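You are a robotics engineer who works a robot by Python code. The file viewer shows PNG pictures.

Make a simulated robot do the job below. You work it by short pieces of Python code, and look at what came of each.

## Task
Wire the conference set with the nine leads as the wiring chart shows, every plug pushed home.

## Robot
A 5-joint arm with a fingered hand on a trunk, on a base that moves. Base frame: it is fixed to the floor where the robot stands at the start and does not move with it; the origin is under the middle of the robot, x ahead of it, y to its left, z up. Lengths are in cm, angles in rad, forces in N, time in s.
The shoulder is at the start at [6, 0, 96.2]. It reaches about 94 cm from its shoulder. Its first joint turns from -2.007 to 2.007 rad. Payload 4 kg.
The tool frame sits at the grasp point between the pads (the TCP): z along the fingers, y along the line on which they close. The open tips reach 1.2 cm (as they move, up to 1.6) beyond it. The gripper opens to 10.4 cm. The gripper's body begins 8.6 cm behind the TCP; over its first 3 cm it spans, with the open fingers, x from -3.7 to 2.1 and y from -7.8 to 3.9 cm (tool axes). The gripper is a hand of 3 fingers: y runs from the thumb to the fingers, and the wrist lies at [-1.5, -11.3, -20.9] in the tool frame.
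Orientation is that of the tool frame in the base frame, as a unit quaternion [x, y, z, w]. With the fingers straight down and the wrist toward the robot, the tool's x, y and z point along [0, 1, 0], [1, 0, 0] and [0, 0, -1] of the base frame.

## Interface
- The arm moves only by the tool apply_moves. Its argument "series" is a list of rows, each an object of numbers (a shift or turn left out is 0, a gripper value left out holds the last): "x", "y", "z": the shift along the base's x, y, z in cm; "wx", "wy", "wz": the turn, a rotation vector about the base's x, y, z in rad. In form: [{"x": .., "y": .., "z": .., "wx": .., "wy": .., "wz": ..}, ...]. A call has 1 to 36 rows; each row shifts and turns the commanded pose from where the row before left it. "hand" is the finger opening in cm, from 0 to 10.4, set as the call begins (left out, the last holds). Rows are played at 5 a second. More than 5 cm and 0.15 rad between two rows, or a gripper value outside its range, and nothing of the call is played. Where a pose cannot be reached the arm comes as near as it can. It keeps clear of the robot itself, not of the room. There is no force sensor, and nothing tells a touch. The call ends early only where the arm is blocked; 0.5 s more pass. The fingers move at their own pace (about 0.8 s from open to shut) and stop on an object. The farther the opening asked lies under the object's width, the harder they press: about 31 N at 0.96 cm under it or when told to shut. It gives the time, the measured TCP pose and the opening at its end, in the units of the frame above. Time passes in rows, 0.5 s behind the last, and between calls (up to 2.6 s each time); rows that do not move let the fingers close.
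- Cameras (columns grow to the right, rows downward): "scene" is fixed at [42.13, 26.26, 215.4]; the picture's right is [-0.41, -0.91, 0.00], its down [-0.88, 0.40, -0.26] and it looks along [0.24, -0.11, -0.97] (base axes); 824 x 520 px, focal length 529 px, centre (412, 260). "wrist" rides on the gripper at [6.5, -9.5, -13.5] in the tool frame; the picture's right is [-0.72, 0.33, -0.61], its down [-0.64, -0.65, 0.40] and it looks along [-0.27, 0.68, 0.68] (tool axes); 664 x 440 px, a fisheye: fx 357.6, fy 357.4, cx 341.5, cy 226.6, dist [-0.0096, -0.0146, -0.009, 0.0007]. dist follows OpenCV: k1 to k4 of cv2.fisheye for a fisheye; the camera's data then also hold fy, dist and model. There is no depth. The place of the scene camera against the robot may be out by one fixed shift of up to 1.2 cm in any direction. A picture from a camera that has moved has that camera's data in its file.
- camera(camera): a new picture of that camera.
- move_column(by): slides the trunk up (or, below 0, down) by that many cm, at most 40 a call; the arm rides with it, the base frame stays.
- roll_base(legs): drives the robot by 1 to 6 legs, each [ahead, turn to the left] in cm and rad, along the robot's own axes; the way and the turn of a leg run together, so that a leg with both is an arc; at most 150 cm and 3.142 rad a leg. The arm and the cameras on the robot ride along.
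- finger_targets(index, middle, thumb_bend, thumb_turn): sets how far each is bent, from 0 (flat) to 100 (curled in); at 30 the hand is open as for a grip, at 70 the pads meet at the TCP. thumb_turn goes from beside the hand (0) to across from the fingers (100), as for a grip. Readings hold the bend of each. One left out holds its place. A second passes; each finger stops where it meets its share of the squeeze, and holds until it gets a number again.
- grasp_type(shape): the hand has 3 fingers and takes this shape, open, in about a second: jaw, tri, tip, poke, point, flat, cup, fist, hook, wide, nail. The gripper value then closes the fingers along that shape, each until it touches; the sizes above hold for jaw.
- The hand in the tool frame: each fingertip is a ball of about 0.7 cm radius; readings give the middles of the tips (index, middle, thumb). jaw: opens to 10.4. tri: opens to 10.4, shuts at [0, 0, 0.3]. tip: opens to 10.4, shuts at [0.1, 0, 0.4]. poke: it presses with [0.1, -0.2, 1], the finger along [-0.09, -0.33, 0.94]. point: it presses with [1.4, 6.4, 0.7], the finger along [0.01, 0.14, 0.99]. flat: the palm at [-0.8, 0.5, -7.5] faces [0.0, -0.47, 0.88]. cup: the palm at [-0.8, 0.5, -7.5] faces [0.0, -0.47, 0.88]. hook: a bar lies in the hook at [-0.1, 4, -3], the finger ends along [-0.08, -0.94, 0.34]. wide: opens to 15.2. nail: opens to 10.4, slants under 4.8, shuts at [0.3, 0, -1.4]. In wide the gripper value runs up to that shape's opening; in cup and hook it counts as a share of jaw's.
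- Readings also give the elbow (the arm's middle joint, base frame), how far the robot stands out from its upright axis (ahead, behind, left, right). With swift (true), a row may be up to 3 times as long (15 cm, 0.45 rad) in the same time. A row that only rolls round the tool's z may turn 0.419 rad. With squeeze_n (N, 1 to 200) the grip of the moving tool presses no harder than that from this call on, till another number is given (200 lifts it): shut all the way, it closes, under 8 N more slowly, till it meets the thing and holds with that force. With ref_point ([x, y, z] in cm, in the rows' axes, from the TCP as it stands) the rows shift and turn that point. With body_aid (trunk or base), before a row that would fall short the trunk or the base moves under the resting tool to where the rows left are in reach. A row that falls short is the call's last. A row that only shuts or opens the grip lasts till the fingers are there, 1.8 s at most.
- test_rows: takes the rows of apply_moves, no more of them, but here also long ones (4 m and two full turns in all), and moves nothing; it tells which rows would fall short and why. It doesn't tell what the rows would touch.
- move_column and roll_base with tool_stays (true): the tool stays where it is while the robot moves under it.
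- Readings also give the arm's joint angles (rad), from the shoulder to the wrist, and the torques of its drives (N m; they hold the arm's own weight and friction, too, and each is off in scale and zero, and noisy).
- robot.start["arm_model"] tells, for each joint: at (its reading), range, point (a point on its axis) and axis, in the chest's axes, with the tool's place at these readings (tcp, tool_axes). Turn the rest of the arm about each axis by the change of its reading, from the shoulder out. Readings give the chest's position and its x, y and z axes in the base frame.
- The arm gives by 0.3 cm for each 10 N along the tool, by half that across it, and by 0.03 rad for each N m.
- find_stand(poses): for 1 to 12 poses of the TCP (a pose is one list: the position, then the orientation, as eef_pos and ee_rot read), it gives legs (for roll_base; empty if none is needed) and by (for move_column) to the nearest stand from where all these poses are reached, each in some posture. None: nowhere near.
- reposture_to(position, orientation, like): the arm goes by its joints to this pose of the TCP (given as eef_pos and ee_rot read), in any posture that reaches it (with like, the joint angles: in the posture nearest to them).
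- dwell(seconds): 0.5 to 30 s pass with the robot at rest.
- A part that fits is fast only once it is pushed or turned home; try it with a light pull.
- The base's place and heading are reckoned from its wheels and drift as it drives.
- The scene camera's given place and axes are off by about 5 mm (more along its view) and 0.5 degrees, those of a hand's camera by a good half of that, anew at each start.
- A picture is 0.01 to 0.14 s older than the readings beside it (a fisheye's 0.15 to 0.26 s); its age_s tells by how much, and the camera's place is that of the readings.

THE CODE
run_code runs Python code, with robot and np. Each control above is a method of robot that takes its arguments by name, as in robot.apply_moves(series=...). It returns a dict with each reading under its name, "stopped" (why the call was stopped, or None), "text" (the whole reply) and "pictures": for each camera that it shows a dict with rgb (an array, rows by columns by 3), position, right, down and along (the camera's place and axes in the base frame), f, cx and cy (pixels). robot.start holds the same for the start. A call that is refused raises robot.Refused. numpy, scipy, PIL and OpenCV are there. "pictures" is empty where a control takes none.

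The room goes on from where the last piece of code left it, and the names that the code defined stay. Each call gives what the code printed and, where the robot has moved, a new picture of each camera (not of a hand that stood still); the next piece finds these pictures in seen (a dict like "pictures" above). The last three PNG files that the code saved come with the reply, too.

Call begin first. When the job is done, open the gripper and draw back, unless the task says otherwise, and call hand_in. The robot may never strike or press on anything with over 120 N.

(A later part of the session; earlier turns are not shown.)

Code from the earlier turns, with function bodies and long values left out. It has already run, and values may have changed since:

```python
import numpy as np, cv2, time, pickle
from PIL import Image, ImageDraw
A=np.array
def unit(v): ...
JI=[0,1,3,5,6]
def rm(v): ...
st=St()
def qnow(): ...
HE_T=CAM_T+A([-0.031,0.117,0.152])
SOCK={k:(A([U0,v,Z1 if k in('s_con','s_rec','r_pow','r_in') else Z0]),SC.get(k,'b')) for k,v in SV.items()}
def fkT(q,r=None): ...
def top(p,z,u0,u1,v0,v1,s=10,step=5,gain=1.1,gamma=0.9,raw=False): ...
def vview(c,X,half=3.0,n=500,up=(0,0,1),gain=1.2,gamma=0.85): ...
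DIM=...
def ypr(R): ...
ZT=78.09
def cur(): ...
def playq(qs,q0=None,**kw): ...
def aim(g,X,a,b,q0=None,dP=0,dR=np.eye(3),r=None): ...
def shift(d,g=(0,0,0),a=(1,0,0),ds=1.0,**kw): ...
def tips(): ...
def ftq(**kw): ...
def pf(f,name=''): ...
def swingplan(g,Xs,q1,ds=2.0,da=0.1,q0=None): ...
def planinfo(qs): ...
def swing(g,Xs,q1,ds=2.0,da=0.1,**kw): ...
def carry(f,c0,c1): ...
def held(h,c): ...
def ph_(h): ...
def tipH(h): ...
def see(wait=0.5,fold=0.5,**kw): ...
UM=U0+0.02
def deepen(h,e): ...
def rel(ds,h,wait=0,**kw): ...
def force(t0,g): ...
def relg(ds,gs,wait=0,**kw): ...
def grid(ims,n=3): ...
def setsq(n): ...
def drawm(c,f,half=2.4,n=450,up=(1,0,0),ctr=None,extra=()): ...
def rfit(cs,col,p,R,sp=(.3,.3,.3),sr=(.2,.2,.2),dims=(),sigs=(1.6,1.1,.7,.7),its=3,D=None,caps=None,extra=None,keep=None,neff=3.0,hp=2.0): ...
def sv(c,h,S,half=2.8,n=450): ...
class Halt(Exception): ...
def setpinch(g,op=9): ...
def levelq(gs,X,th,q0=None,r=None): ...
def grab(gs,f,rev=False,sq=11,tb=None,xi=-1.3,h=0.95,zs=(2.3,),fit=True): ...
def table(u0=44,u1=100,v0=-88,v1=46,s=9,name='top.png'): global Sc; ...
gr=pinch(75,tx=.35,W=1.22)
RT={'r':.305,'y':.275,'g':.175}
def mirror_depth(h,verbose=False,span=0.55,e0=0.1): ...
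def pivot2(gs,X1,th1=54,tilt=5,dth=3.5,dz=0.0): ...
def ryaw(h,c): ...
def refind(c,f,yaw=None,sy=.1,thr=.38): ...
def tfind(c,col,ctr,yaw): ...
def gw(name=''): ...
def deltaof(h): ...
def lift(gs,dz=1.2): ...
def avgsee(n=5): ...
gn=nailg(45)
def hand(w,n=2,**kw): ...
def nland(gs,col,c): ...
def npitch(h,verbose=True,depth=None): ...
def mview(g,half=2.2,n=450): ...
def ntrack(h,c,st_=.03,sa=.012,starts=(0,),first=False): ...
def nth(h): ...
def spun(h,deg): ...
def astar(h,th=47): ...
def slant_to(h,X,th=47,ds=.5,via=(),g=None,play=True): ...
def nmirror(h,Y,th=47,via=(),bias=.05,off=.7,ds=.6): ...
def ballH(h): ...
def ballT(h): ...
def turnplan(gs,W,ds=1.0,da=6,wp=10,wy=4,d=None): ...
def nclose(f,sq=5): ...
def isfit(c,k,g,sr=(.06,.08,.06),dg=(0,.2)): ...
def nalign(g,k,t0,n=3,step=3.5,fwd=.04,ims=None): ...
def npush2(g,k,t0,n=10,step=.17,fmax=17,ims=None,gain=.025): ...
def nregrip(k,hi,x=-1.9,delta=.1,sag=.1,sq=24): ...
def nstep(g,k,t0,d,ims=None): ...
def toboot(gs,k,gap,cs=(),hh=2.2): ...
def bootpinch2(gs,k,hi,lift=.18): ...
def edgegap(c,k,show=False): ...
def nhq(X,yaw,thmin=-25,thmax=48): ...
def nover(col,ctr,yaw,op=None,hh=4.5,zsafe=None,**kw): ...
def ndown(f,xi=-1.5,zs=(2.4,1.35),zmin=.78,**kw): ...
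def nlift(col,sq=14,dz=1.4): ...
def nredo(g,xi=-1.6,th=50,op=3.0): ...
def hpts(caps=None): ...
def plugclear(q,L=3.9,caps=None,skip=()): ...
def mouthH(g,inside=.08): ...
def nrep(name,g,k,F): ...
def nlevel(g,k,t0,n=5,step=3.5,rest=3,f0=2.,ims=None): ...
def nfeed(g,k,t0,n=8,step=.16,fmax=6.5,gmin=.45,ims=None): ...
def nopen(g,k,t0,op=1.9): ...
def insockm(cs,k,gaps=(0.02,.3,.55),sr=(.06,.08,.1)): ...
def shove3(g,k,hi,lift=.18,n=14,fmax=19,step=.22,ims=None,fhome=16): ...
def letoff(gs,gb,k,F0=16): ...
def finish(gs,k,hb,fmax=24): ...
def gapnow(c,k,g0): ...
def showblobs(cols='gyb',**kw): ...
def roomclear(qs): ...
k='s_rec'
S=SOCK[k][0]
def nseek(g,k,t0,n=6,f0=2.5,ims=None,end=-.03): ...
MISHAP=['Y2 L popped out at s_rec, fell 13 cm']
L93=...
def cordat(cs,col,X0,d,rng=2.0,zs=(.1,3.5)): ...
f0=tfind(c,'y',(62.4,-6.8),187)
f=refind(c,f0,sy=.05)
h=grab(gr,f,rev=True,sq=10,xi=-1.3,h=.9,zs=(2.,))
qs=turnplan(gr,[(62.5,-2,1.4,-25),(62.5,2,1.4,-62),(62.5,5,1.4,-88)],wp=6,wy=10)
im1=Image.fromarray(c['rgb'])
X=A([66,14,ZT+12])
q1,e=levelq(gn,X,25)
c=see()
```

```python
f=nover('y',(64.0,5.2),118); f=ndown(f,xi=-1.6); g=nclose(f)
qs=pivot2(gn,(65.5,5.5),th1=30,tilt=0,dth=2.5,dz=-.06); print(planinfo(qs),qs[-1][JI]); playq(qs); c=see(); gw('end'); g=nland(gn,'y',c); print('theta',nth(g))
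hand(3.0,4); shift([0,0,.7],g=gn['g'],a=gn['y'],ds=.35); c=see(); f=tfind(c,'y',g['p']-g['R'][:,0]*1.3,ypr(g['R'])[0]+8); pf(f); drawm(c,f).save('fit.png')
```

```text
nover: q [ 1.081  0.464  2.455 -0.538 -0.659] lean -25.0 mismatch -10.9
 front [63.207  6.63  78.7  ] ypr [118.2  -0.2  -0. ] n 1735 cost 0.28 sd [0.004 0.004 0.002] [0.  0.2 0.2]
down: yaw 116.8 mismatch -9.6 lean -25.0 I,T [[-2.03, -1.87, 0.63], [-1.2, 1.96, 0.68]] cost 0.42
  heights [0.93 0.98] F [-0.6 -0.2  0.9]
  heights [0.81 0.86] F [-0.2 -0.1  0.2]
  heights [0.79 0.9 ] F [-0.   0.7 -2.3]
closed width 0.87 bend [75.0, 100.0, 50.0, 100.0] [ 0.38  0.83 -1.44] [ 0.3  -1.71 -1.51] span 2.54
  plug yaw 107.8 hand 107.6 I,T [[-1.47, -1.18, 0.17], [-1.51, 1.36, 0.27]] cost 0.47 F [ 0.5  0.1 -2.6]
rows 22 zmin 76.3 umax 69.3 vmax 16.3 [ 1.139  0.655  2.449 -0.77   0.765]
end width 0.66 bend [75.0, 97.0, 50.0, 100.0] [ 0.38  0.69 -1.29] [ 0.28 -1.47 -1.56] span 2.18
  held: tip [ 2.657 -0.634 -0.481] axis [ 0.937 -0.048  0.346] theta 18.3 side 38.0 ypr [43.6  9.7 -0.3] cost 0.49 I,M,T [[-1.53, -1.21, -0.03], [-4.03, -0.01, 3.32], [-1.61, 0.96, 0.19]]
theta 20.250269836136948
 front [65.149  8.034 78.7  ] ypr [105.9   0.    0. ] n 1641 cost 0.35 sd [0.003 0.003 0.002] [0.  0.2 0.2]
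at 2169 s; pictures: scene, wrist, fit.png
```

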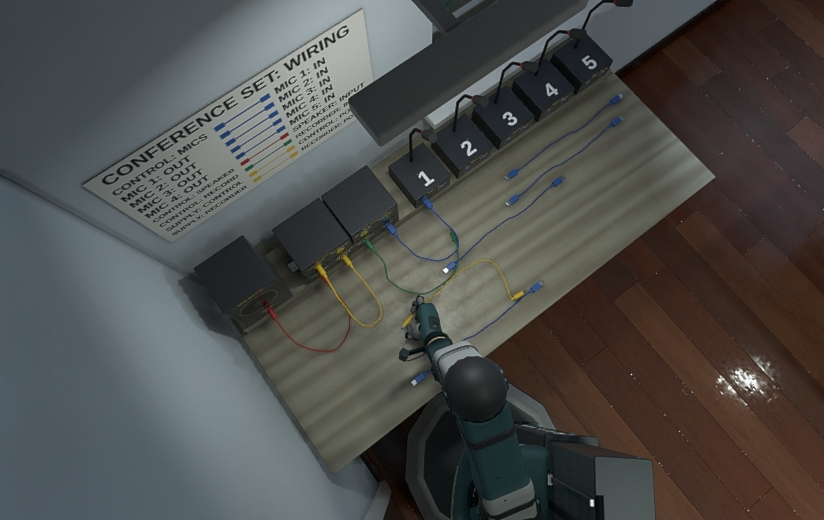

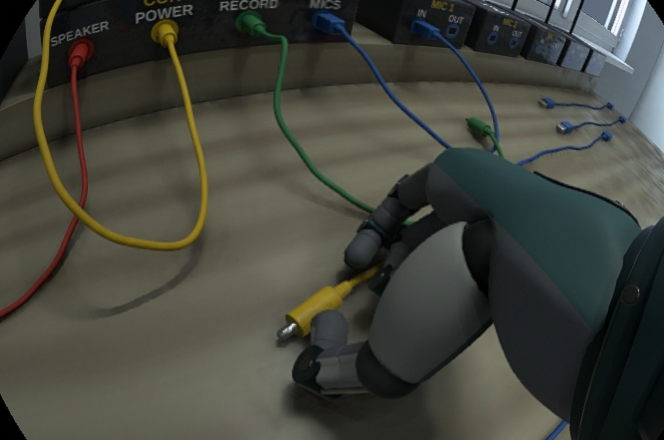

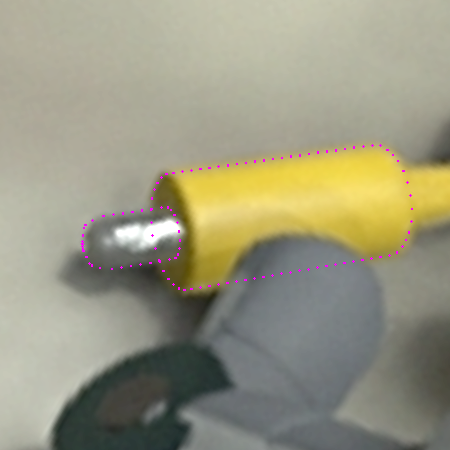

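```python
shift([0,0,1.5],g=gn['g'],a=gn['y'],ds=.7); X=f['ctr']+A([0,0,2.4]); q1,e,th,y2=nhq(X,f['yaw'],thmin=-12); swing(gn['g'],[X],q1,ds=2,da=.12); c=see(); f=refind(c,f)
f=ndown(f,xi=-1.6,thmin=-12,zs=(1.35,)); g=nclose(f)
playq(pivot2(gn,(65.5,5.5),th1=38,tilt=0,dth=2.5,dz=-.08)); c=see(); gw('end'); g=nland(gn,'y',c); print('theta',nth(g))
hand(0,4,squeeze_n=12); gw('12'); shift([0,0,1.2],g=gn['g'],a=gn['y'],ds=.4); c=see(); gw('up'); h=nland(gn,'y',c); h=npitch(h,False); ph_(h); print('theta %.1f delta %.2f'%(nth(h),deltaof(h))); drawm(c,h).save('fit.png')
```

```text
down: yaw 104.5 mismatch -10.4 lean -12.0 I,T [[-1.9, -2.25, 0.74], [-1.15, 2.24, 0.82]] cost 0.21
  heights [0.91 0.99] F [ 0.1 -0.  -0.5]
  heights [0.78 0.85] F [-0.4 -0.2  0.2]
  heights [0.79 0.8 ] F [-0.4  0.9 -1.1]
  heights [0.79 0.81] F [ 0.2 -0.7 -2.8]
closed width 0.92 bend [76.0, 100.0, 50.0, 100.0] [ 0.37  0.64 -1.37] [ 0.31 -1.81 -1.54] span 2.46
  plug yaw 100.8 hand 94.5 I,T [[-1.51, -1.17, 0.05], [-1.27, 1.27, 0.23]] cost 0.23 F [ 0.  -1.2 -2.8]
end width 0.81 bend [76.0, 97.0, 50.0, 100.0] [ 0.48  0.5  -1.44] [ 0.15 -1.77 -1.59] span 2.30
  held: tip [ 2.308 -0.942 -0.117] axis [ 0.88  -0.145  0.451] theta 21.2 side 40.8 ypr [43.7 10.8 -1.2] cost 0.51 I,M,T [[-1.47, -1.1, 0.35], [-4.19, 0.31, 3.19], [-1.5, 1.2, 0.32]]
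theta 27.147207345584274
12 width 0.58 bend [76.0, 100.0, 50.0, 100.0] [ 0.37  0.61 -1.28] [ 0.26 -1.68 -1.56] span 2.31
up width 0.58 bend [76.0, 100.0, 50.0, 100.0] [ 0.37  0.61 -1.28] [ 0.26 -1.68 -1.56] span 2.31
  held: tip [ 2.377 -0.701 -0.118] axis [ 0.893 -0.083  0.443] theta 23.0 side 39.2 ypr [40.  11.6 -0.8] cost 0.56 I,M,T [[-1.47, -1.11, 0.15], [-4.33, 0.1, 3.61], [-1.5, 1.19, 0.35]]
  held: tip [ 2.387 -0.73  -0.147] axis [ 0.889 -0.084  0.451] theta 23.5 side 39.2 ypr [40.1 11.1 -0.8] cost 0.55 I,M,T [[-1.47, -1.14, 0.1], [-4.36, 0.08, 3.53], [-1.5, 1.16, 0.3]]
theta 26.9 delta 0.20
at 2189 s; pictures: scene, wrist, fit.png
```

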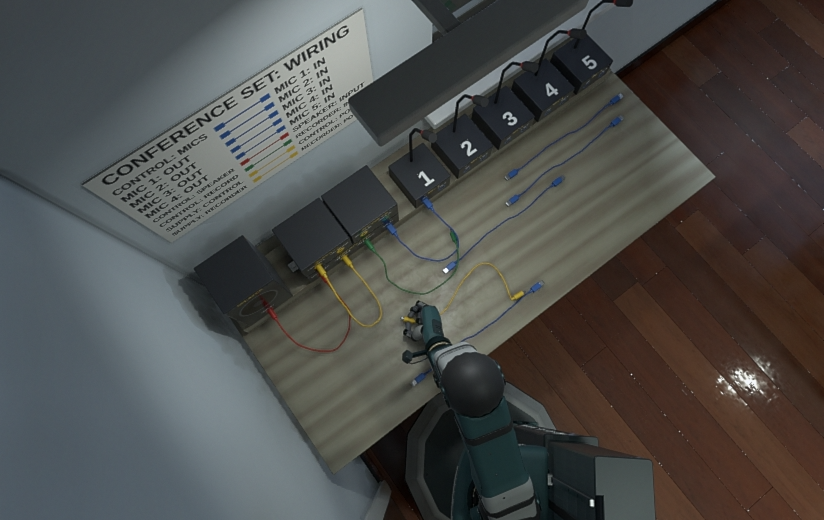

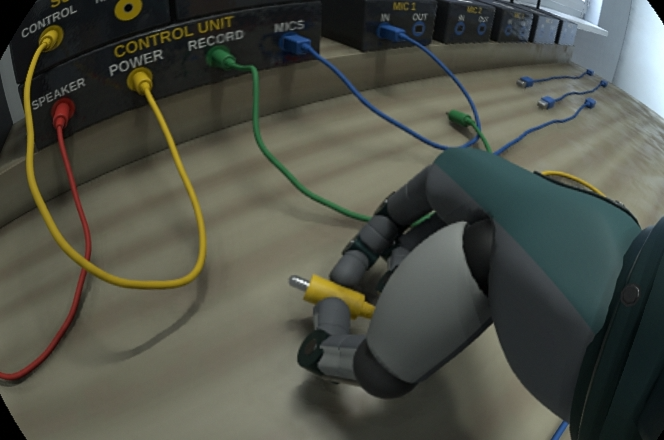

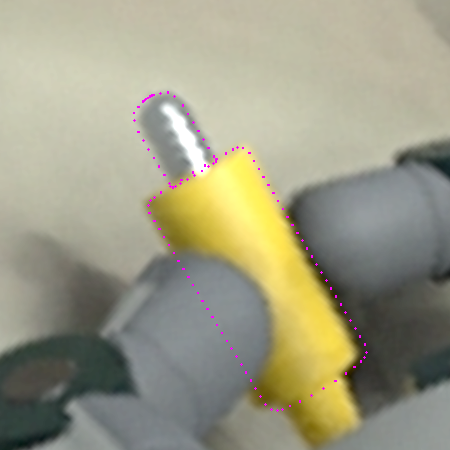

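```python
h=nmirror(h,[UM,0.2,92.],th=44,via=[[69,6,82],[72,6,85],[77,4,90],[82,.5,90]],off=.6,ds=.9); grid([mview(h),drawm(h['c'],h)],2).save('fit.png')
```

```text
tip [86.9    0.224 89.103] rows 28 zmin 77.8 umax 85.6 vmax 13.8
 width 0.51 bend [76.0, 100.0, 50.0, 100.0] [ 0.37  0.61 -1.28] [ 0.22 -1.71 -1.43] span 2.33
   theta 24.3 cost 0.39
   mirror e 0.32 contrast 31 text 13 at z 91.91 [29 30 32 33 34 34 34 35 34 33 30 27 19 10  1 -3 -3 -3 -2 -2 -2]
   mirror e 0.01 contrast 31 text 4 at z 91.89 [33 34 34 34 34 35 33 31 28 23 14  4 -2 -3 -3 -2 -2 -2 -2 -2 -2]
  held: tip [ 2.269 -0.628  0.108] axis [ 0.906 -0.093  0.413] theta 20.5 side 38.6 ypr [-12.1  15.   39.2] cost 0.44 I,M,T [[-1.46, -1.02, 0.47], [-4.2, 0.16, 4.03], [-1.44, 1.3, 0.56]]
delta 0.51 theta 24.5 rings 3
at 2197 s; pictures: scene, wrist, fit.png
```

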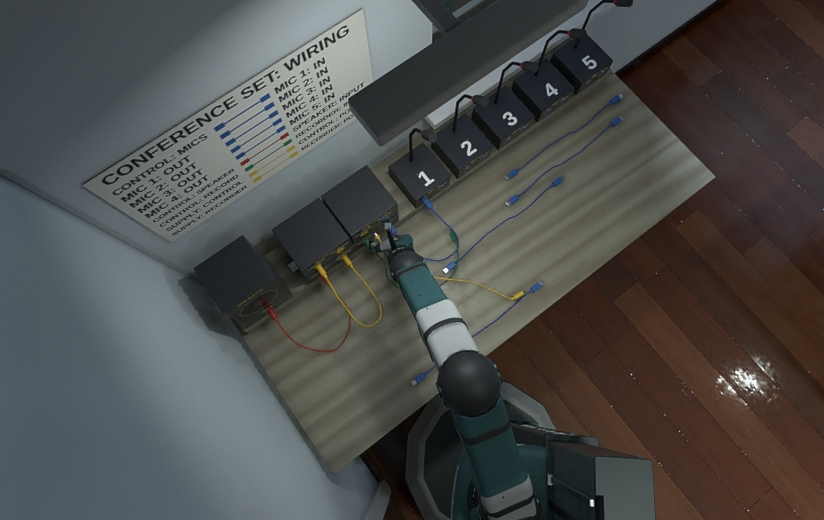

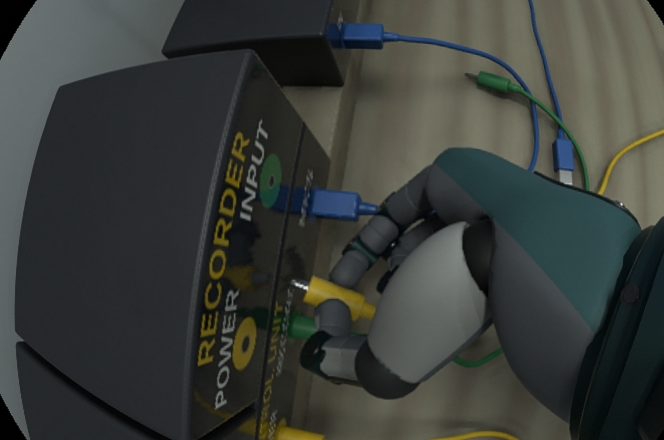

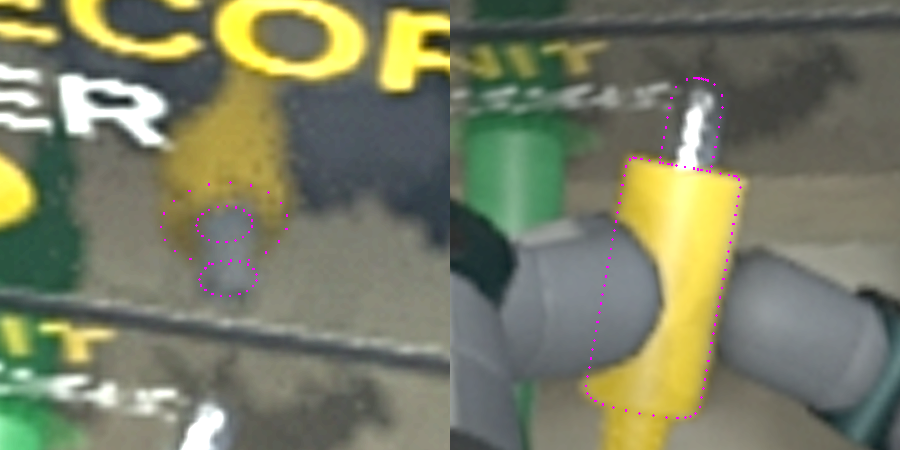

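```python
L93+='''
def remirror(h,bias=.05):
    c=avgsee(3); g=ntrack(h,c,st_=.06,sa=.03)
    for it in range(3):
        e,con=mirror_depth(g,True,span=.4 if it==0 else .3,e0=0)
        if con<6 or (it and abs(e)<.025): break
        g=ryaw(deepen(g,e),c)
    g=deepen(g,bias); g['con']=con; ph_(g); print('delta %.2f theta %.1f'%(deltaof(g),nth(g)),'rings',len(c['rings'])); return g
def mouth2(h,k,th=44,ims=None,n=14,tol=.05,end=-.06,fmax=1.6):
    """as mouth, but the pose in the hand is kept as last measured"""
    S=SOCK[k][0]; r=RT[h['col']]; slant_to(h,S-[r+.7,0,0],th,.6,g=ballH(h)); c=see(); t0=None; w0=st.r['grip_width']; g=h
    for j in range(n):
        d=S-(c['P']+c['R']@ballH(h)); lat=np.linalg.norm(d[1:])
        if d[0]<end+.04: break
        s=min(d[0]-r-.05,.35) if d[0]>r+.17 else (.1 if lat<tol or d[0]<r-.1 or j>5 else 0)
        rel([[s,*np.clip(d[1:]*(.7 if d[0]>r-.1 else .3),-.15,.15)]],h); c=see(); t0=tq() if t0 is None else t0; F=force(t0,ballH(h))
        g=held(dict(h,**dict(zip('pR',carry(h,h['c'],c)))),c); g2=ntrack(h,c,st_=.04)
        print('  ball-S',np.round(ballT(g)-S,2),'tracked',np.round(ballT(g2)-S,2),'th %.1f'%nth(g2),'w',st.r['grip_width'],'F',np.round(F,1),'cost %.2f'%g2['med'],'rings',len(c['rings']))
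        if ims is not None: ims.append(sv(c,g,S,half=1.6,n=300))
        if d[0]<r+.17 and (F[0]>fmax or np.linalg.norm(F[1:])>1.6 or st.r['grip_width']<w0-.08): print('  resistance'); break
    return g,t0
'''
open('lib93.py','w').write(L93); exec(L93)
hand(0,4,squeeze_n=19); gw('19'); h=remirror(h); grid([mview(h),drawm(h['c'],h)],2).save('fit.png')
```

```text
19 width 0.43 bend [75.0, 100.0, 50.0, 100.0] [ 0.63  0.66 -1.27] [ 0.15 -1.61 -1.43] span 2.33
   mirror e -0.19 contrast 24 text -3 at z 92.06 [29 29 31 32 31 30 26 21 15  9  3 -1 -2 -2 -1 -1 -2 -2 -2 -2 -2]
   mirror e -0.01 contrast 24 text 7 at z 92.06 [28 29 29 30 32 32 31 28 23 18 12  5  1 -2 -2 -2 -2 -2 -2 -2 -2]
  held: tip [ 2.376 -0.803  0.006] axis [ 0.893 -0.164  0.42 ] theta 18.0 side 39.9 ypr [-8.3 17.1 38.1] cost 0.46 I,M,T [[-1.38, -1.1, 0.4], [-4.34, 0.22, 3.89], [-1.51, 1.22, 0.36]]
delta 0.38 theta 25.2 rings 3
at 2198 s; pictures: scene, wrist, fit.png
```

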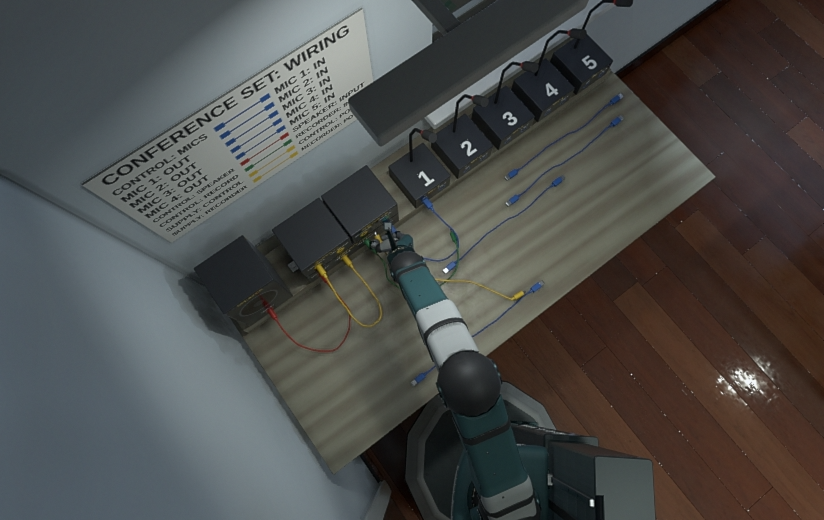

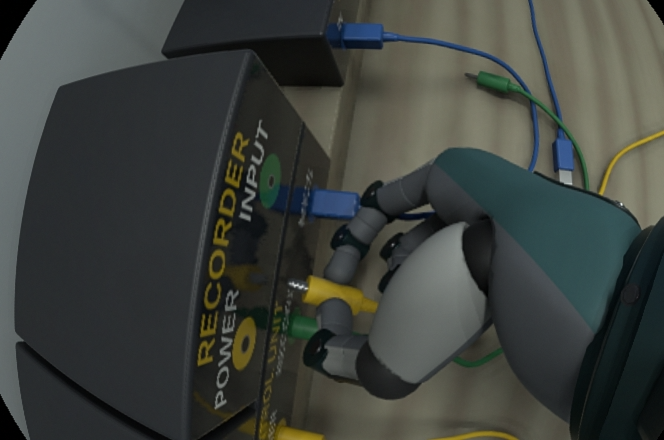

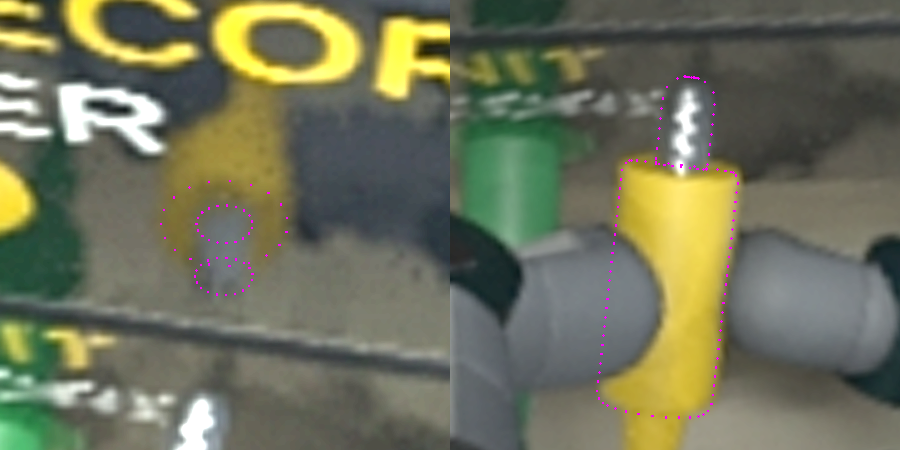

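```python
c=h['c']; w=unit(h['p']-c['position']); d0=(h['p']-c['position'])@w; out=[]
for s in (0,-5,-10,-15):
    x=spun(h,s); g=held(rfit([c],'y',x['p']-w*((x['p']-c['position'])@w-d0),x['R'],sr=(.05,.2,.2),sigs=(1.3,.8,.7),extra=lambda p_,R_:[((p_-c['position'])@w-d0)/.01]),c); g['tx']=.35; ph_(g); print('   nth %.1f delta %.2f view %.1f'%(nth(g),deltaof(g),np.degrees(np.arccos(w@g['R'][:,0]))),np.round(ballH(g),2)); out.append(g)
g=min(out,key=lambda x:x['med']); print(np.round(ballH(h),2)); grid([mview(g,1.6,500),drawm(c,g)],2).save('fit.png')
```

```text
held: tip [ 2.388 -0.818 -0.001] axis [ 0.896 -0.178  0.406] theta 16.5 side 40.2 ypr [-8.1 18.2 38. ] cost 0.46 I,M,T [[-1.4, -1.08, 0.42], [-4.29, 0.28, 3.95], [-1.5, 1.24, 0.39]]
   nth 24.4 delta 0.41 view 92.5 [ 2.14 -0.77 -0.11]
  held: tip [ 2.39  -0.81  -0.006] axis [ 0.898 -0.175  0.404] theta 16.3 side 39.3 ypr [-8.4 18.3 37.3] cost 0.46 I,M,T [[-1.4, -1.08, 0.41], [-4.28, 0.21, 3.96], [-1.5, 1.24, 0.41]]
   nth 24.2 delta 0.41 view 92.6 [ 2.14 -0.76 -0.12]
  held: tip [ 2.413 -0.745 -0.042] axis [ 0.907 -0.155  0.392] theta 16.2 side 38.2 ypr [-9.9 18.2 37. ] cost 0.51 I,M,T [[-1.37, -1.07, 0.38], [-4.22, 0.12, 4.0], [-1.51, 1.25, 0.42]]
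   nth 23.4 delta 0.40 view 92.7 [ 2.16 -0.7  -0.15]
  held: tip [ 2.444 -0.691 -0.085] axis [ 0.916 -0.147  0.373] theta 15.3 side 37.4 ypr [-11.1  18.9  36.6] cost 0.53 I,M,T [[-1.35, -1.04, 0.37], [-4.14, 0.08, 4.06], [-1.52, 1.28, 0.44]]
   nth 22.1 delta 0.40 view 93.4 [ 2.19 -0.65 -0.19]
[ 2.13 -0.76 -0.11]
at 2198 s; pictures: fit.png
```

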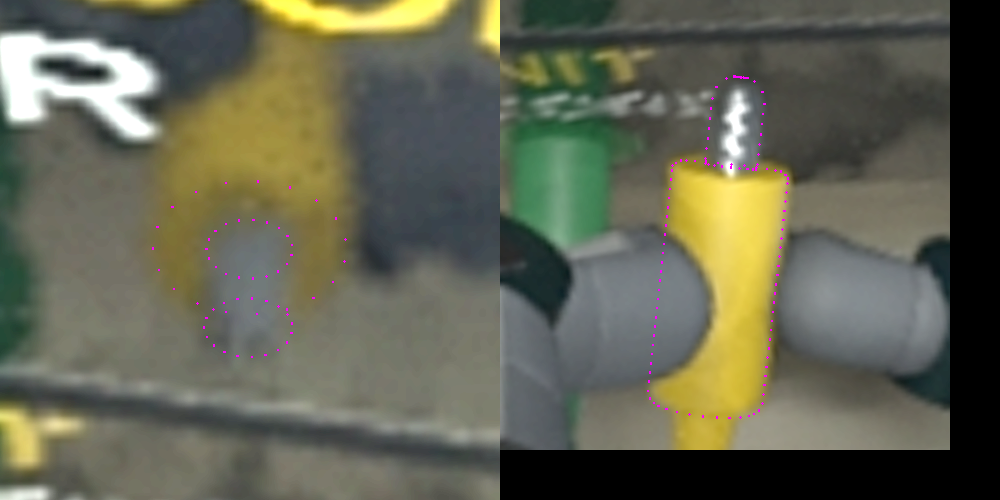

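```python
out=[]; lat=unit(np.cross(w,g['R'][:,0]))
for s in (0,5,10,15):
    R1=rm(lat*np.radians(s))@g['R']; x=held(rfit([c],'y',g['p'],R1,sr=(.05,.15,.1),sigs=(.7,.7),its=4,extra=lambda p_,R_:[((p_-c['position'])@w-d0)/.01]),c); x['tx']=.35; ph_(x); print('   nth %.1f delta %.2f view %.1f'%(nth(x),deltaof(x),np.degrees(np.arccos(w@x['R'][:,0]))),np.round(ballH(x),2)); out.append(x)
x=min(out,key=lambda x:x['med']); grid([mview(x,1.6,500),drawm(c,x),vview(c,x['p'],1.3,500,(1,0,0),1.5,.75)[0]],3).save('fit.png')
```

```text
held: tip [ 2.386 -0.818  0.001] axis [ 0.896 -0.178  0.408] theta 16.6 side 40.2 ypr [-8.1 18.2 38. ] cost 0.46 I,M,T [[-1.4, -1.08, 0.42], [-4.3, 0.28, 3.95], [-1.5, 1.24, 0.39]]
   nth 24.5 delta 0.41 view 92.4 [ 2.14 -0.77 -0.11]
  held: tip [ 2.388 -0.83  -0.007] axis [ 0.899 -0.187  0.397] theta 15.6 side 40.3 ypr [-8.1 19.  38. ] cost 0.47 I,M,T [[-1.41, -1.07, 0.44], [-4.25, 0.31, 3.99], [-1.48, 1.25, 0.4]]
   nth 23.8 delta 0.42 view 93.2 [ 2.14 -0.78 -0.12]
  held: tip [ 2.417 -0.892 -0.085] axis [ 0.918 -0.247  0.312] theta 7.7 side 41.0 ypr [-8.4 25.  38.1] cost 0.43 I,M,T [[-1.44, -0.99, 0.56], [-3.88, 0.55, 4.34], [-1.37, 1.34, 0.53]]
   nth 18.8 delta 0.55 view 99.3 [ 2.16 -0.82 -0.17]
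  held: tip [ 2.413 -0.898 -0.1  ] axis [ 0.92  -0.255  0.299] theta 6.5 side 41.0 ypr [-8.5 25.9 38.1] cost 0.44 I,M,T [[-1.44, -0.98, 0.58], [-3.81, 0.58, 4.39], [-1.35, 1.35, 0.55]]
   nth 18.0 delta 0.56 view 100.2 [ 2.16 -0.83 -0.18]
at 2198 s; pictures: fit.png
```

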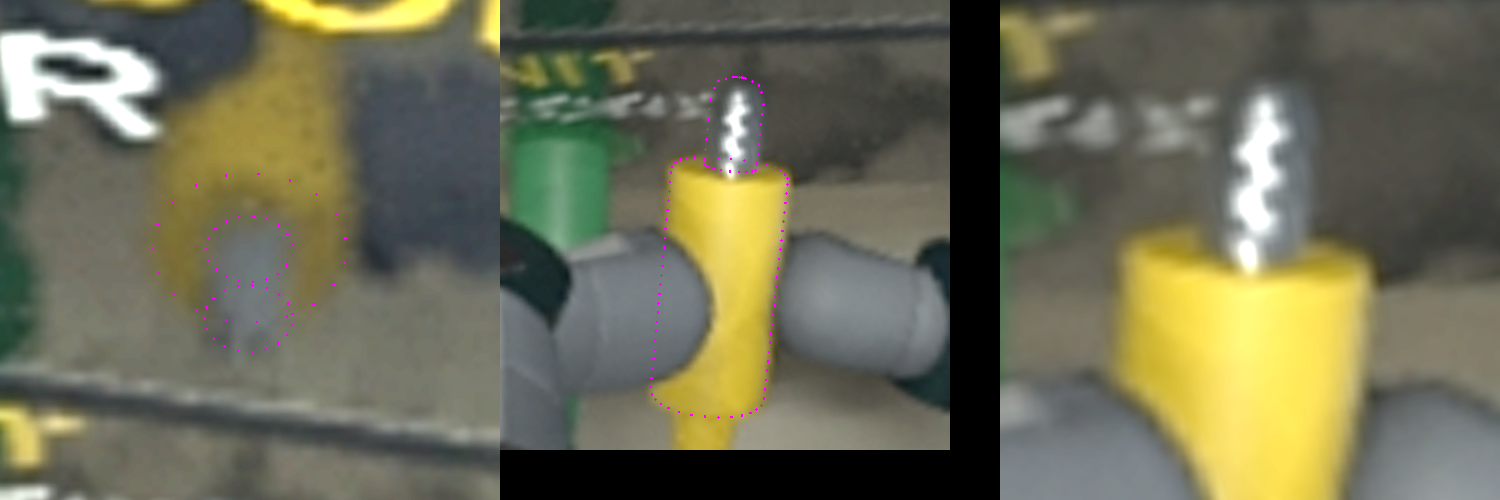

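```python
g=x
for it in range(3):
    e,con=mirror_depth(g,True,span=.3,e0=0)
    if abs(e)<.02: break
    g=ryaw(deepen(g,e),c)
h=deepen(g,.03); ph_(h); print(deltaof(h),nth(h))
for th in (44,40,30,nth(h)):
    q,e=aim(ballH(h),S+A([.15 if th<25 else 0,0,0]),astar(h,th),[1,0,0],qnow()); P,R=fkT(q); print(th,plugclear(q),roomclear([q]),np.round(P+R@HE_T,1),q[JI])
```

```text
mirror e -0.04 contrast 23 text 5 at z 92.05 [28 29 29 31 32 31 30 26 22 16 10  4  0 -2 -2 -2 -2 -2 -2 -2 -2]
   mirror e -0.01 contrast 24 text 7 at z 92.05 [27 29 29 30 32 31 31 28 23 18 12  5  1 -2 -2 -2 -2 -2 -2 -2 -2]
  held: tip [ 2.433 -0.897 -0.093] axis [ 0.918 -0.244  0.312] theta 7.8 side 41.0 ypr [-8.5 25.  38.2] cost 0.42 I,M,T [[-1.45, -1.0, 0.55], [-3.89, 0.54, 4.33], [-1.39, 1.33, 0.52]]
0.5343155561954 18.744107440774137
44 ((2.84, 'c_pow'), 'panel 0.98') 5.5 [ 83.7   6.9 107.2] [0.957 0.624 1.677 0.437 2.186]
40 ((3.09, 'c_pow'), 'panel 0.98') 5.2 [ 84.6   7.  107.4] [0.961 0.635 1.636 0.51  2.126]
30 ((3.69, 'c_pow'), 'panel 0.92') 4.2 [ 86.8   7.2 107.7] [0.972 0.678 1.512 0.707 1.989]
18.744107440774137 ((4.06, 's_con'), 'panel 0.61') 2.9 [ 89.6   7.4 107.6] [0.982 0.76  1.326 0.953 1.851]
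at 2198 s; pictures: none, as the robot has not moved
```

```python
rel([[-.8,.5,1],[0,2,1.2],[0,3,.4],[0,3,0]],h); ims=[]; g,t0=mouth2(h,k,th=42,ims=ims); grid(ims[-8:],4).save('push.png'); nrep('start',g,k,force(t0,mouthH(g)))
```

```text
ball-S [-0.51 -0.   -0.08] tracked [-0.47 -0.12  0.04] th 15.7 w 0.48 F [ 0.  0. -0.] cost 0.57 rings 0
  ball-S [-0.34 -0.05  0.01] tracked [-0.3  -0.17  0.18] th 14.7 w 0.48 F [ 0. -0.  0.] cost 0.56 rings 0
  ball-S [-0.34 -0.05  0.01] tracked [-0.3  -0.17  0.17] th 14.9 w 0.48 F [ 0.7 -0.  -0.4] cost 0.56 rings 0
  ball-S [-0.41  0.   -0.01] tracked [-0.37 -0.12  0.15] th 14.8 w 0.48 F [ 0.7  0.  -0.5] cost 0.62 rings 0
  ball-S [-0.27  0.07 -0.02] tracked [-0.23 -0.03  0.12] th 15.6 w 0.48 F [0.  0.1 0.1] cost 0.56 rings 0
  ball-S [-0.27  0.07 -0.02] tracked [-0.23 -0.04  0.14] th 15.1 w 0.48 F [ 0.4  0.1 -0.3] cost 0.60 rings 0
  ball-S [-0.15  0.04  0.01] tracked [-0.14 -0.03  0.13] th 16.2 w 0.49 F [ 1.  -0.1  0.2] cost 0.46 rings 0
  ball-S [ 0.01 -0.05 -0.08] tracked [-0.05 -0.28  0.15] th 8.9 w 0.44 F [ 1.4  0.  -0.9] cost 0.73 rings 0
  ball-S [-0.01 -0.04 -0.08] tracked [-0.08 -0.35  0.19] th 6.7 w 0.45 F [ 1.1 -0.  -0. ] cost 0.64 rings 0
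  ball-S [ 0.15 -0.04  0.01] tracked [-0.03 -0.36  0.34] th 4.6 w 0.5 F [ 1.5 -0.  -0.1] cost 0.66 rings 0
  start gap 0.52 at mouth [ 0.   -0.03] ypr [-16.4  15.9] th 18.7 pinch x -1.35 w 0.5 F [ 1.5 -0.  -0.1] cost 0.42 rings 0
at 2211 s; pictures: scene, wrist, push.png
```

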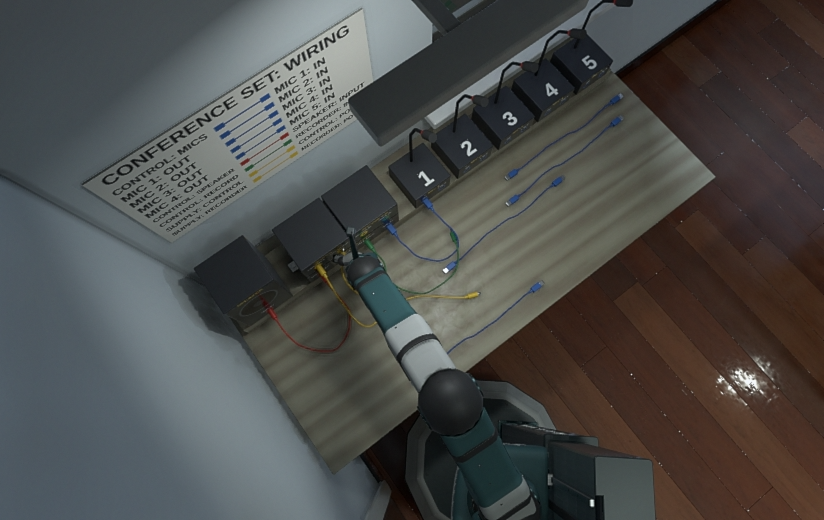

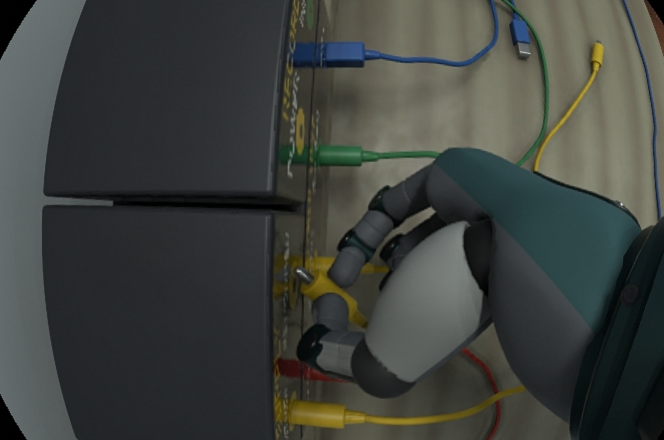

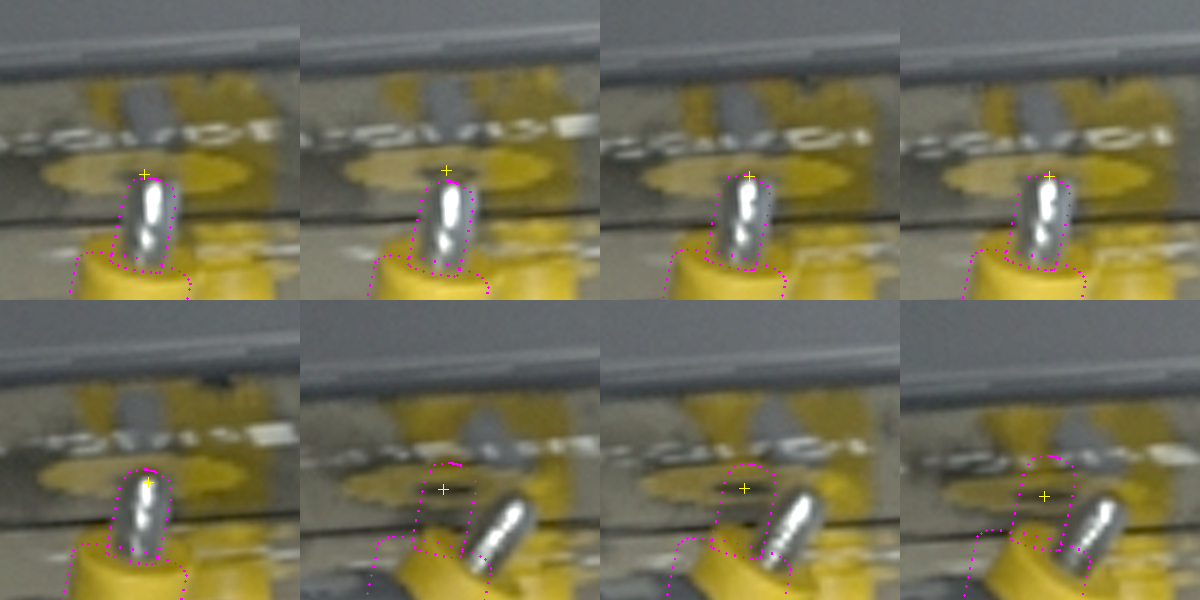

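```python
hand(0,2,squeeze_n=8); relg([[-.7,0,0],[-1.5,0,0]],gn); c=see(); gw()
X=A([65.5,6,ZT+2.2]); q1,e=levelq(gn,X,20); qs=swingplan(gn['g'],[A([78,6,90.]),A([68,5.5,85.]),X],q1,ds=1.2,da=.08); print(planinfo(qs),roomclear(qs)); playq(qs); c=see(); gw()
shift([0,0,ZT+1.0-(c['P']+c['R']@gn['g'])[2]],g=gn['g'],a=gn['y'],ds=.3); hand(3.0,4); shift([0,0,3],g=gn['g'],a=gn['y'],ds=.7); c=see(); top(c,ZT+.6,54,80,-14,18,s=20).save('top.png')
```

```text
width 0.62 bend [76.0, 98.0, 50.0, 100.0] [ 0.39  0.57 -1.24] [ 0.37 -1.76 -1.37] span 2.33
rows 21 zmin 77.3 umax 84.7 vmax 15.8 7.8
 width 0.0 bend [76.0, 93.0, 50.0, 100.0] [ 0.37  0.34 -1.28] [ 0.15 -0.83 -1.46] span 1.20
at 2224 s; pictures: scene, wrist, top.png
```

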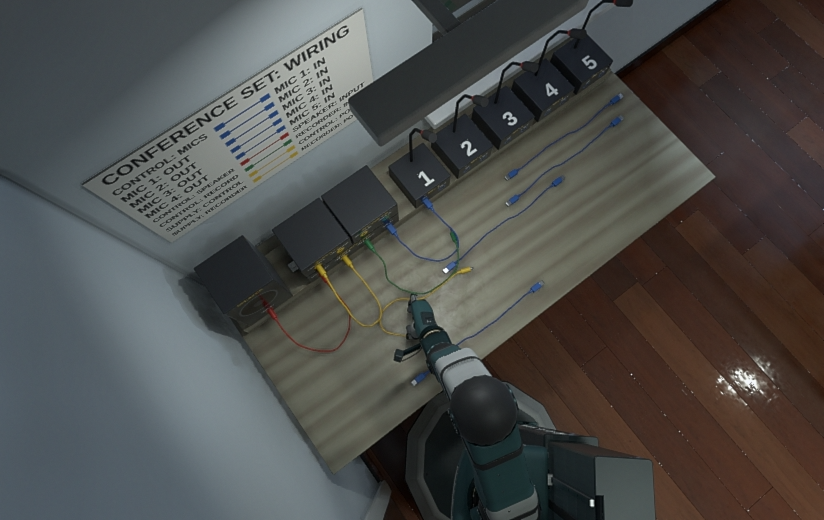

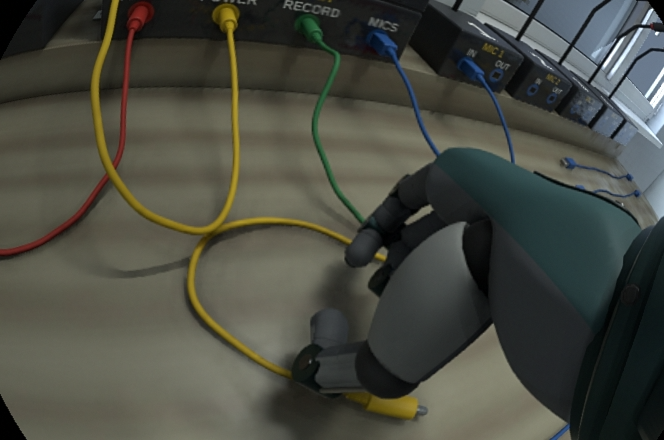

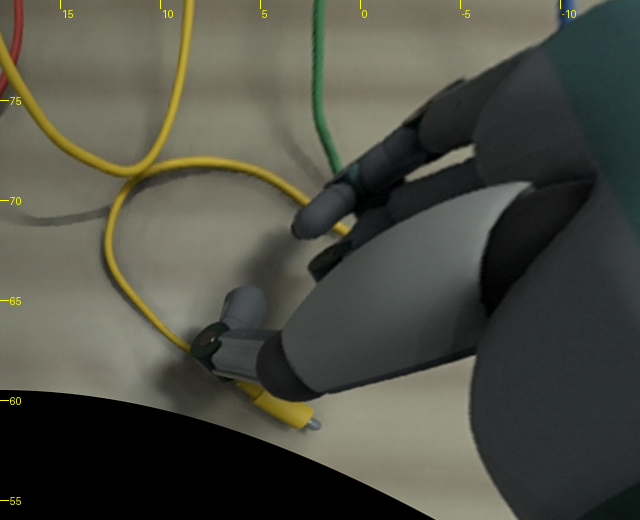

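```python
MISHAP.append('Y2 plug slipped out again while being lowered to the table (height unknown)')
shift([0,0,6],g=gn['g'],a=gn['y'],ds=1.5); hand(1.2,4); gw('nail 1.2'); print(st.r.get('shape'),tips()[1])
for m in (0,30,60,70,75,80,85,90,100):
    ftq(middle=m); print(m,st.r.get('shape'),st.r['bend'],np.round(tips(),2).tolist(),st.r['grip_width'])
    if m==80: c=see(); Image.fromarray(c['rgb']).save('fit.png')
```

```text
nail 1.2 width 1.34 bend [73.0, 93.0, 50.0, 100.0] [ 0.35  1.34 -1.34] [ 0.17 -1.46 -1.65] span 2.82
nail [-0.9  -0.41 -4.75]
0 fingers [73.0, 88.0, 50.0, 100.0] [[0.35, 1.34, -1.34], [-1.01, -0.15, -3.88], [0.17, -1.46, -1.65]] 1.29
30 fingers [73.0, 82.0, 50.0, 100.0] [[0.31, 1.32, -1.4], [-0.93, 0.28, -2.8], [0.17, -1.46, -1.65]] 1.24
60 fingers [73.0, 77.0, 50.0, 100.0] [[0.31, 1.32, -1.4], [-1.02, 0.63, -2.05], [0.17, -1.46, -1.65]] 1.24
70 fingers [74.0, 80.0, 50.0, 100.0] [[0.31, 1.32, -1.4], [-1.02, -0.31, -1.88], [0.17, -1.46, -1.65]] 1.19
75 fingers [74.0, 79.0, 50.0, 100.0] [[0.31, 1.32, -1.4], [-0.95, -0.73, -1.65], [0.21, -1.47, -1.53]] 1.2
80 fingers [74.0, 80.0, 50.0, 100.0] [[0.31, 1.32, -1.4], [-1.01, -0.87, -1.55], [0.21, -1.47, -1.53]] 1.24
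85 fingers [74.0, 82.0, 50.0, 100.0] [[0.31, 1.32, -1.4], [-0.91, -1.17, -2.0], [0.24, -1.4, -1.55]] 1.24
90 fingers [74.0, 86.0, 50.0, 100.0] [[0.31, 1.32, -1.4], [-1.02, -1.59, -2.98], [0.25, -1.37, -1.58]] 1.23
100 fingers [74.0, 92.0, 50.0, 100.0] [[0.31, 1.32, -1.4], [-0.88, -1.89, -4.08], [0.25, -1.37, -1.58]] 1.23
at 2238 s; pictures: scene, wrist, fit.png
```

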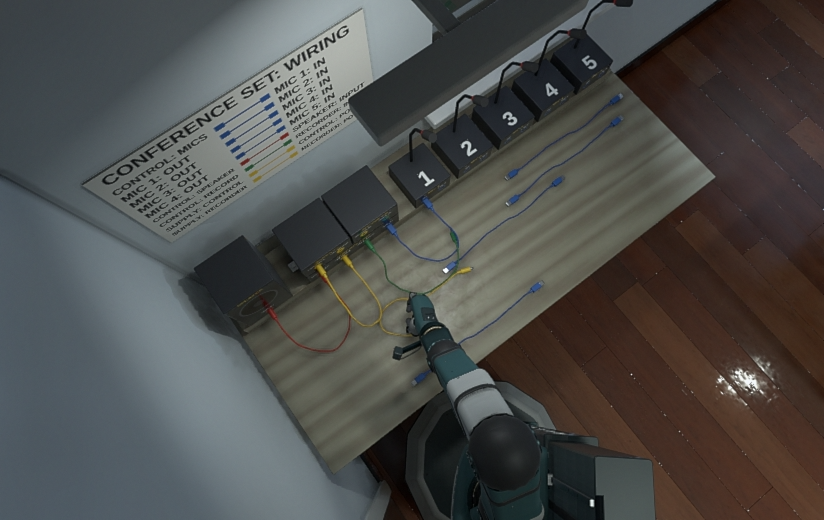

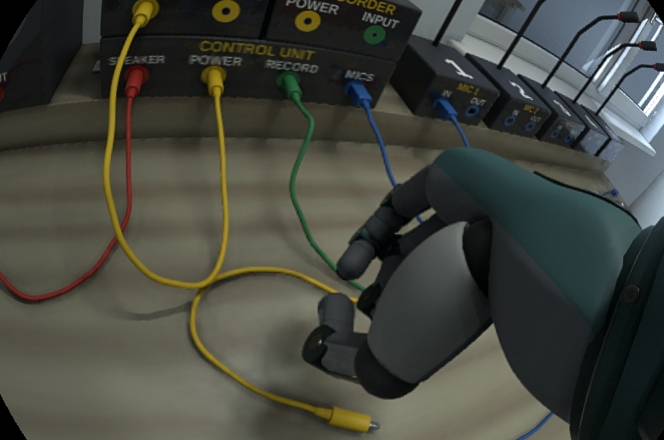

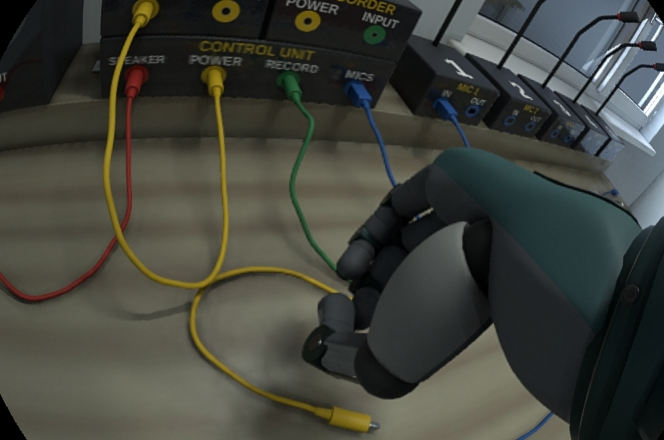

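```python
ts=[x['r']['time_s'] for x in st.log]; print(len(ts),ts[0],ts[-1]); print([t for t in ts if 2048<t<2067]); print([t for t in ts if 2196<t<2212]); print([t for t in ts if 1700<t<1716]); print([t for t in ts if 1570<t<1600])
```

```text
965 6.3 2234.5
[2048.1, 2049.8, 2052.5, 2053.7, 2054.8, 2056.0, 2057.1, 2058.0, 2059.2, 2060.4, 2062.2, 2063.0, 2064.3, 2065.7]
[2196.9, 2198.4, 2201.7, 2202.6, 2203.6, 2204.4, 2205.4, 2206.4, 2207.2, 2208.1, 2209.3, 2210.3, 2211.4]
[1701.4, 1705.3, 1706.3, 1707.4, 1708.4, 1709.3, 1710.3, 1711.4, 1712.4, 1713.7, 1714.6]
[1570.3, 1572.7, 1573.8, 1575.0, 1576.0, 1577.0, 1577.8, 1578.7, 1579.8, 1580.8, 1582.1, 1583.6, 1584.7, 1586.0, 1587.3, 1588.6, 1589.7, 1590.8, 1591.7, 1592.7, 1593.7, 1594.9, 1596.1, 1597.2, 1598.1, 1599.0]
at 2238 s; pictures: none, as the robot has not moved
```

```python
def logat(t): return [x for x in st.log if abs(x['r']['time_s']-t)<.01][-1]
def mkh(c,col,tip,ax):
    ax=unit(A(ax)); y=unit(np.cross([0,0,1.],c['R']@ax)); R=np.c_[c['R']@ax,y,np.cross(c['R']@ax,y)]
    g=held(dict(col=col,D=DIM[col],p=c['P']+c['R']@(A(tip)-ax*(np.linalg.norm(tipH(h)-h['ph']))),R=R,med=0),c); g['tx']=.35; return g
ims=[]
for name,tip,ax,kk,tt in (('Y2#1',[1.964,-.561,.599],[.762,-.13,.634],'s_rec',[2049.8,2053.7,2054.8,2056.0,2057.1,2058.0,2059.2,2060.4,2062.2,2063.0]),):
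    g0=mkh(logat(tt[0]),'y',tip,ax)
    for t in tt:
        c_=logat(t); g=ntrack(g0,c_,st_=.04); e,con=mirror_depth(g,False,span=.4,e0=0); g2=deepen(g,e)
        print(name,t,'ball-S',np.round(ballT(g)-SOCK[kk][0],2),'th %.1f'%nth(g),'e %.2f con %.0f'%(e,con),'->',np.round(ballT(g2)-SOCK[kk][0],2),'rings',len(c_['rings']),'w',c_['r']['grip_width'])
        ims.append(mview(g,1.5,240))
grid(ims,5).save('fit.png')
```

```text
Y2#1 2049.8 ball-S [-0.79 -9.49 -2.98] th 38.4 e -0.02 con 28 -> [-0.79 -9.49 -2.96] rings 3 w 0.64
Y2#1 2053.7 ball-S [-0.87  0.06  0.01] th 40.1 e 0.11 con 13 -> [-0.84  0.08 -0.1 ] rings 5 w 0.64
Y2#1 2054.8 ball-S [-0.51 -0.04  0.02] th 39.2 e 0.02 con 40 -> [-0.51 -0.03  0.  ] rings 5 w 0.64
Y2#1 2056.0 ball-S [-0.29 -0.07  0.18] th 35.4 e 0.10 con 33 -> [-0.26 -0.05  0.08] rings 4 w 0.64
Y2#1 2057.1 ball-S [-0.28 -0.09  0.1 ] th 34.2 e 0.11 con 35 -> [-0.25 -0.07 -0.01] rings 4 w 0.64
Y2#1 2058.0 ball-S [-0.36  0.01 -0.1 ] th 38.0 e -0.01 con 35 -> [-0.36  0.01 -0.09] rings 4 w 0.64
Y2#1 2059.2 ball-S [-0.22  0.01  0.04] th 35.3 e 0.03 con 38 -> [-0.22  0.01  0.01] rings 4 w 0.65
Y2#1 2060.4 ball-S [-0.2   0.01 -0.02] th 37.2 e 0.07 con 37 -> [-0.18  0.02 -0.09] rings 4 w 0.44
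Y2#1 2062.2 ball-S [-0.13  0.05  0.04] th 36.1 e 0.10 con 37 -> [-0.11  0.07 -0.05] rings 4 w 0.4
Y2#1 2063.0 ball-S [-0.14  0.06  0.07] th 35.5 e 0.12 con 37 -> [-0.1   0.08 -0.04] rings 4 w 0.4
at 2238 s; pictures: fit.png
```

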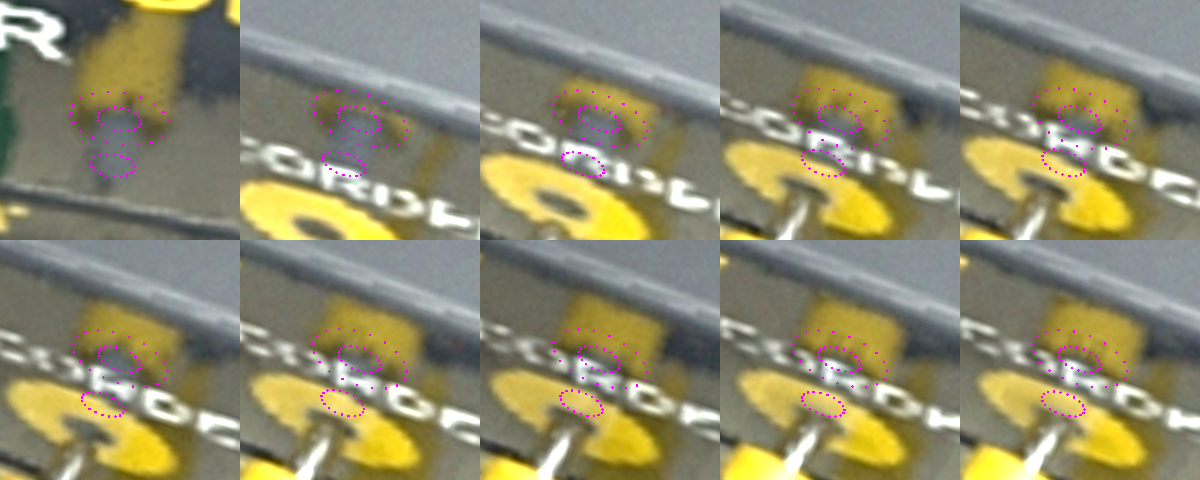

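```python
setpinch(gr,10); X=A([62,20,ZT+14]); q1,e=levelq(gr,X,10); qs=swingplan(gr['g'],[X],q1,ds=3,da=.14); print(planinfo(qs)); playq(qs); c=see(); table(46,92,-35,20,s=18); showblobs('y')
```

```text
rows 5 zmin 86.0 umax 69.1 vmax 27.1
y [([67.2, -13.7], 69, 2.3), ([60.0, 4.2], 58, 2.1)]
at 2243 s; pictures: scene, wrist, top.png
```

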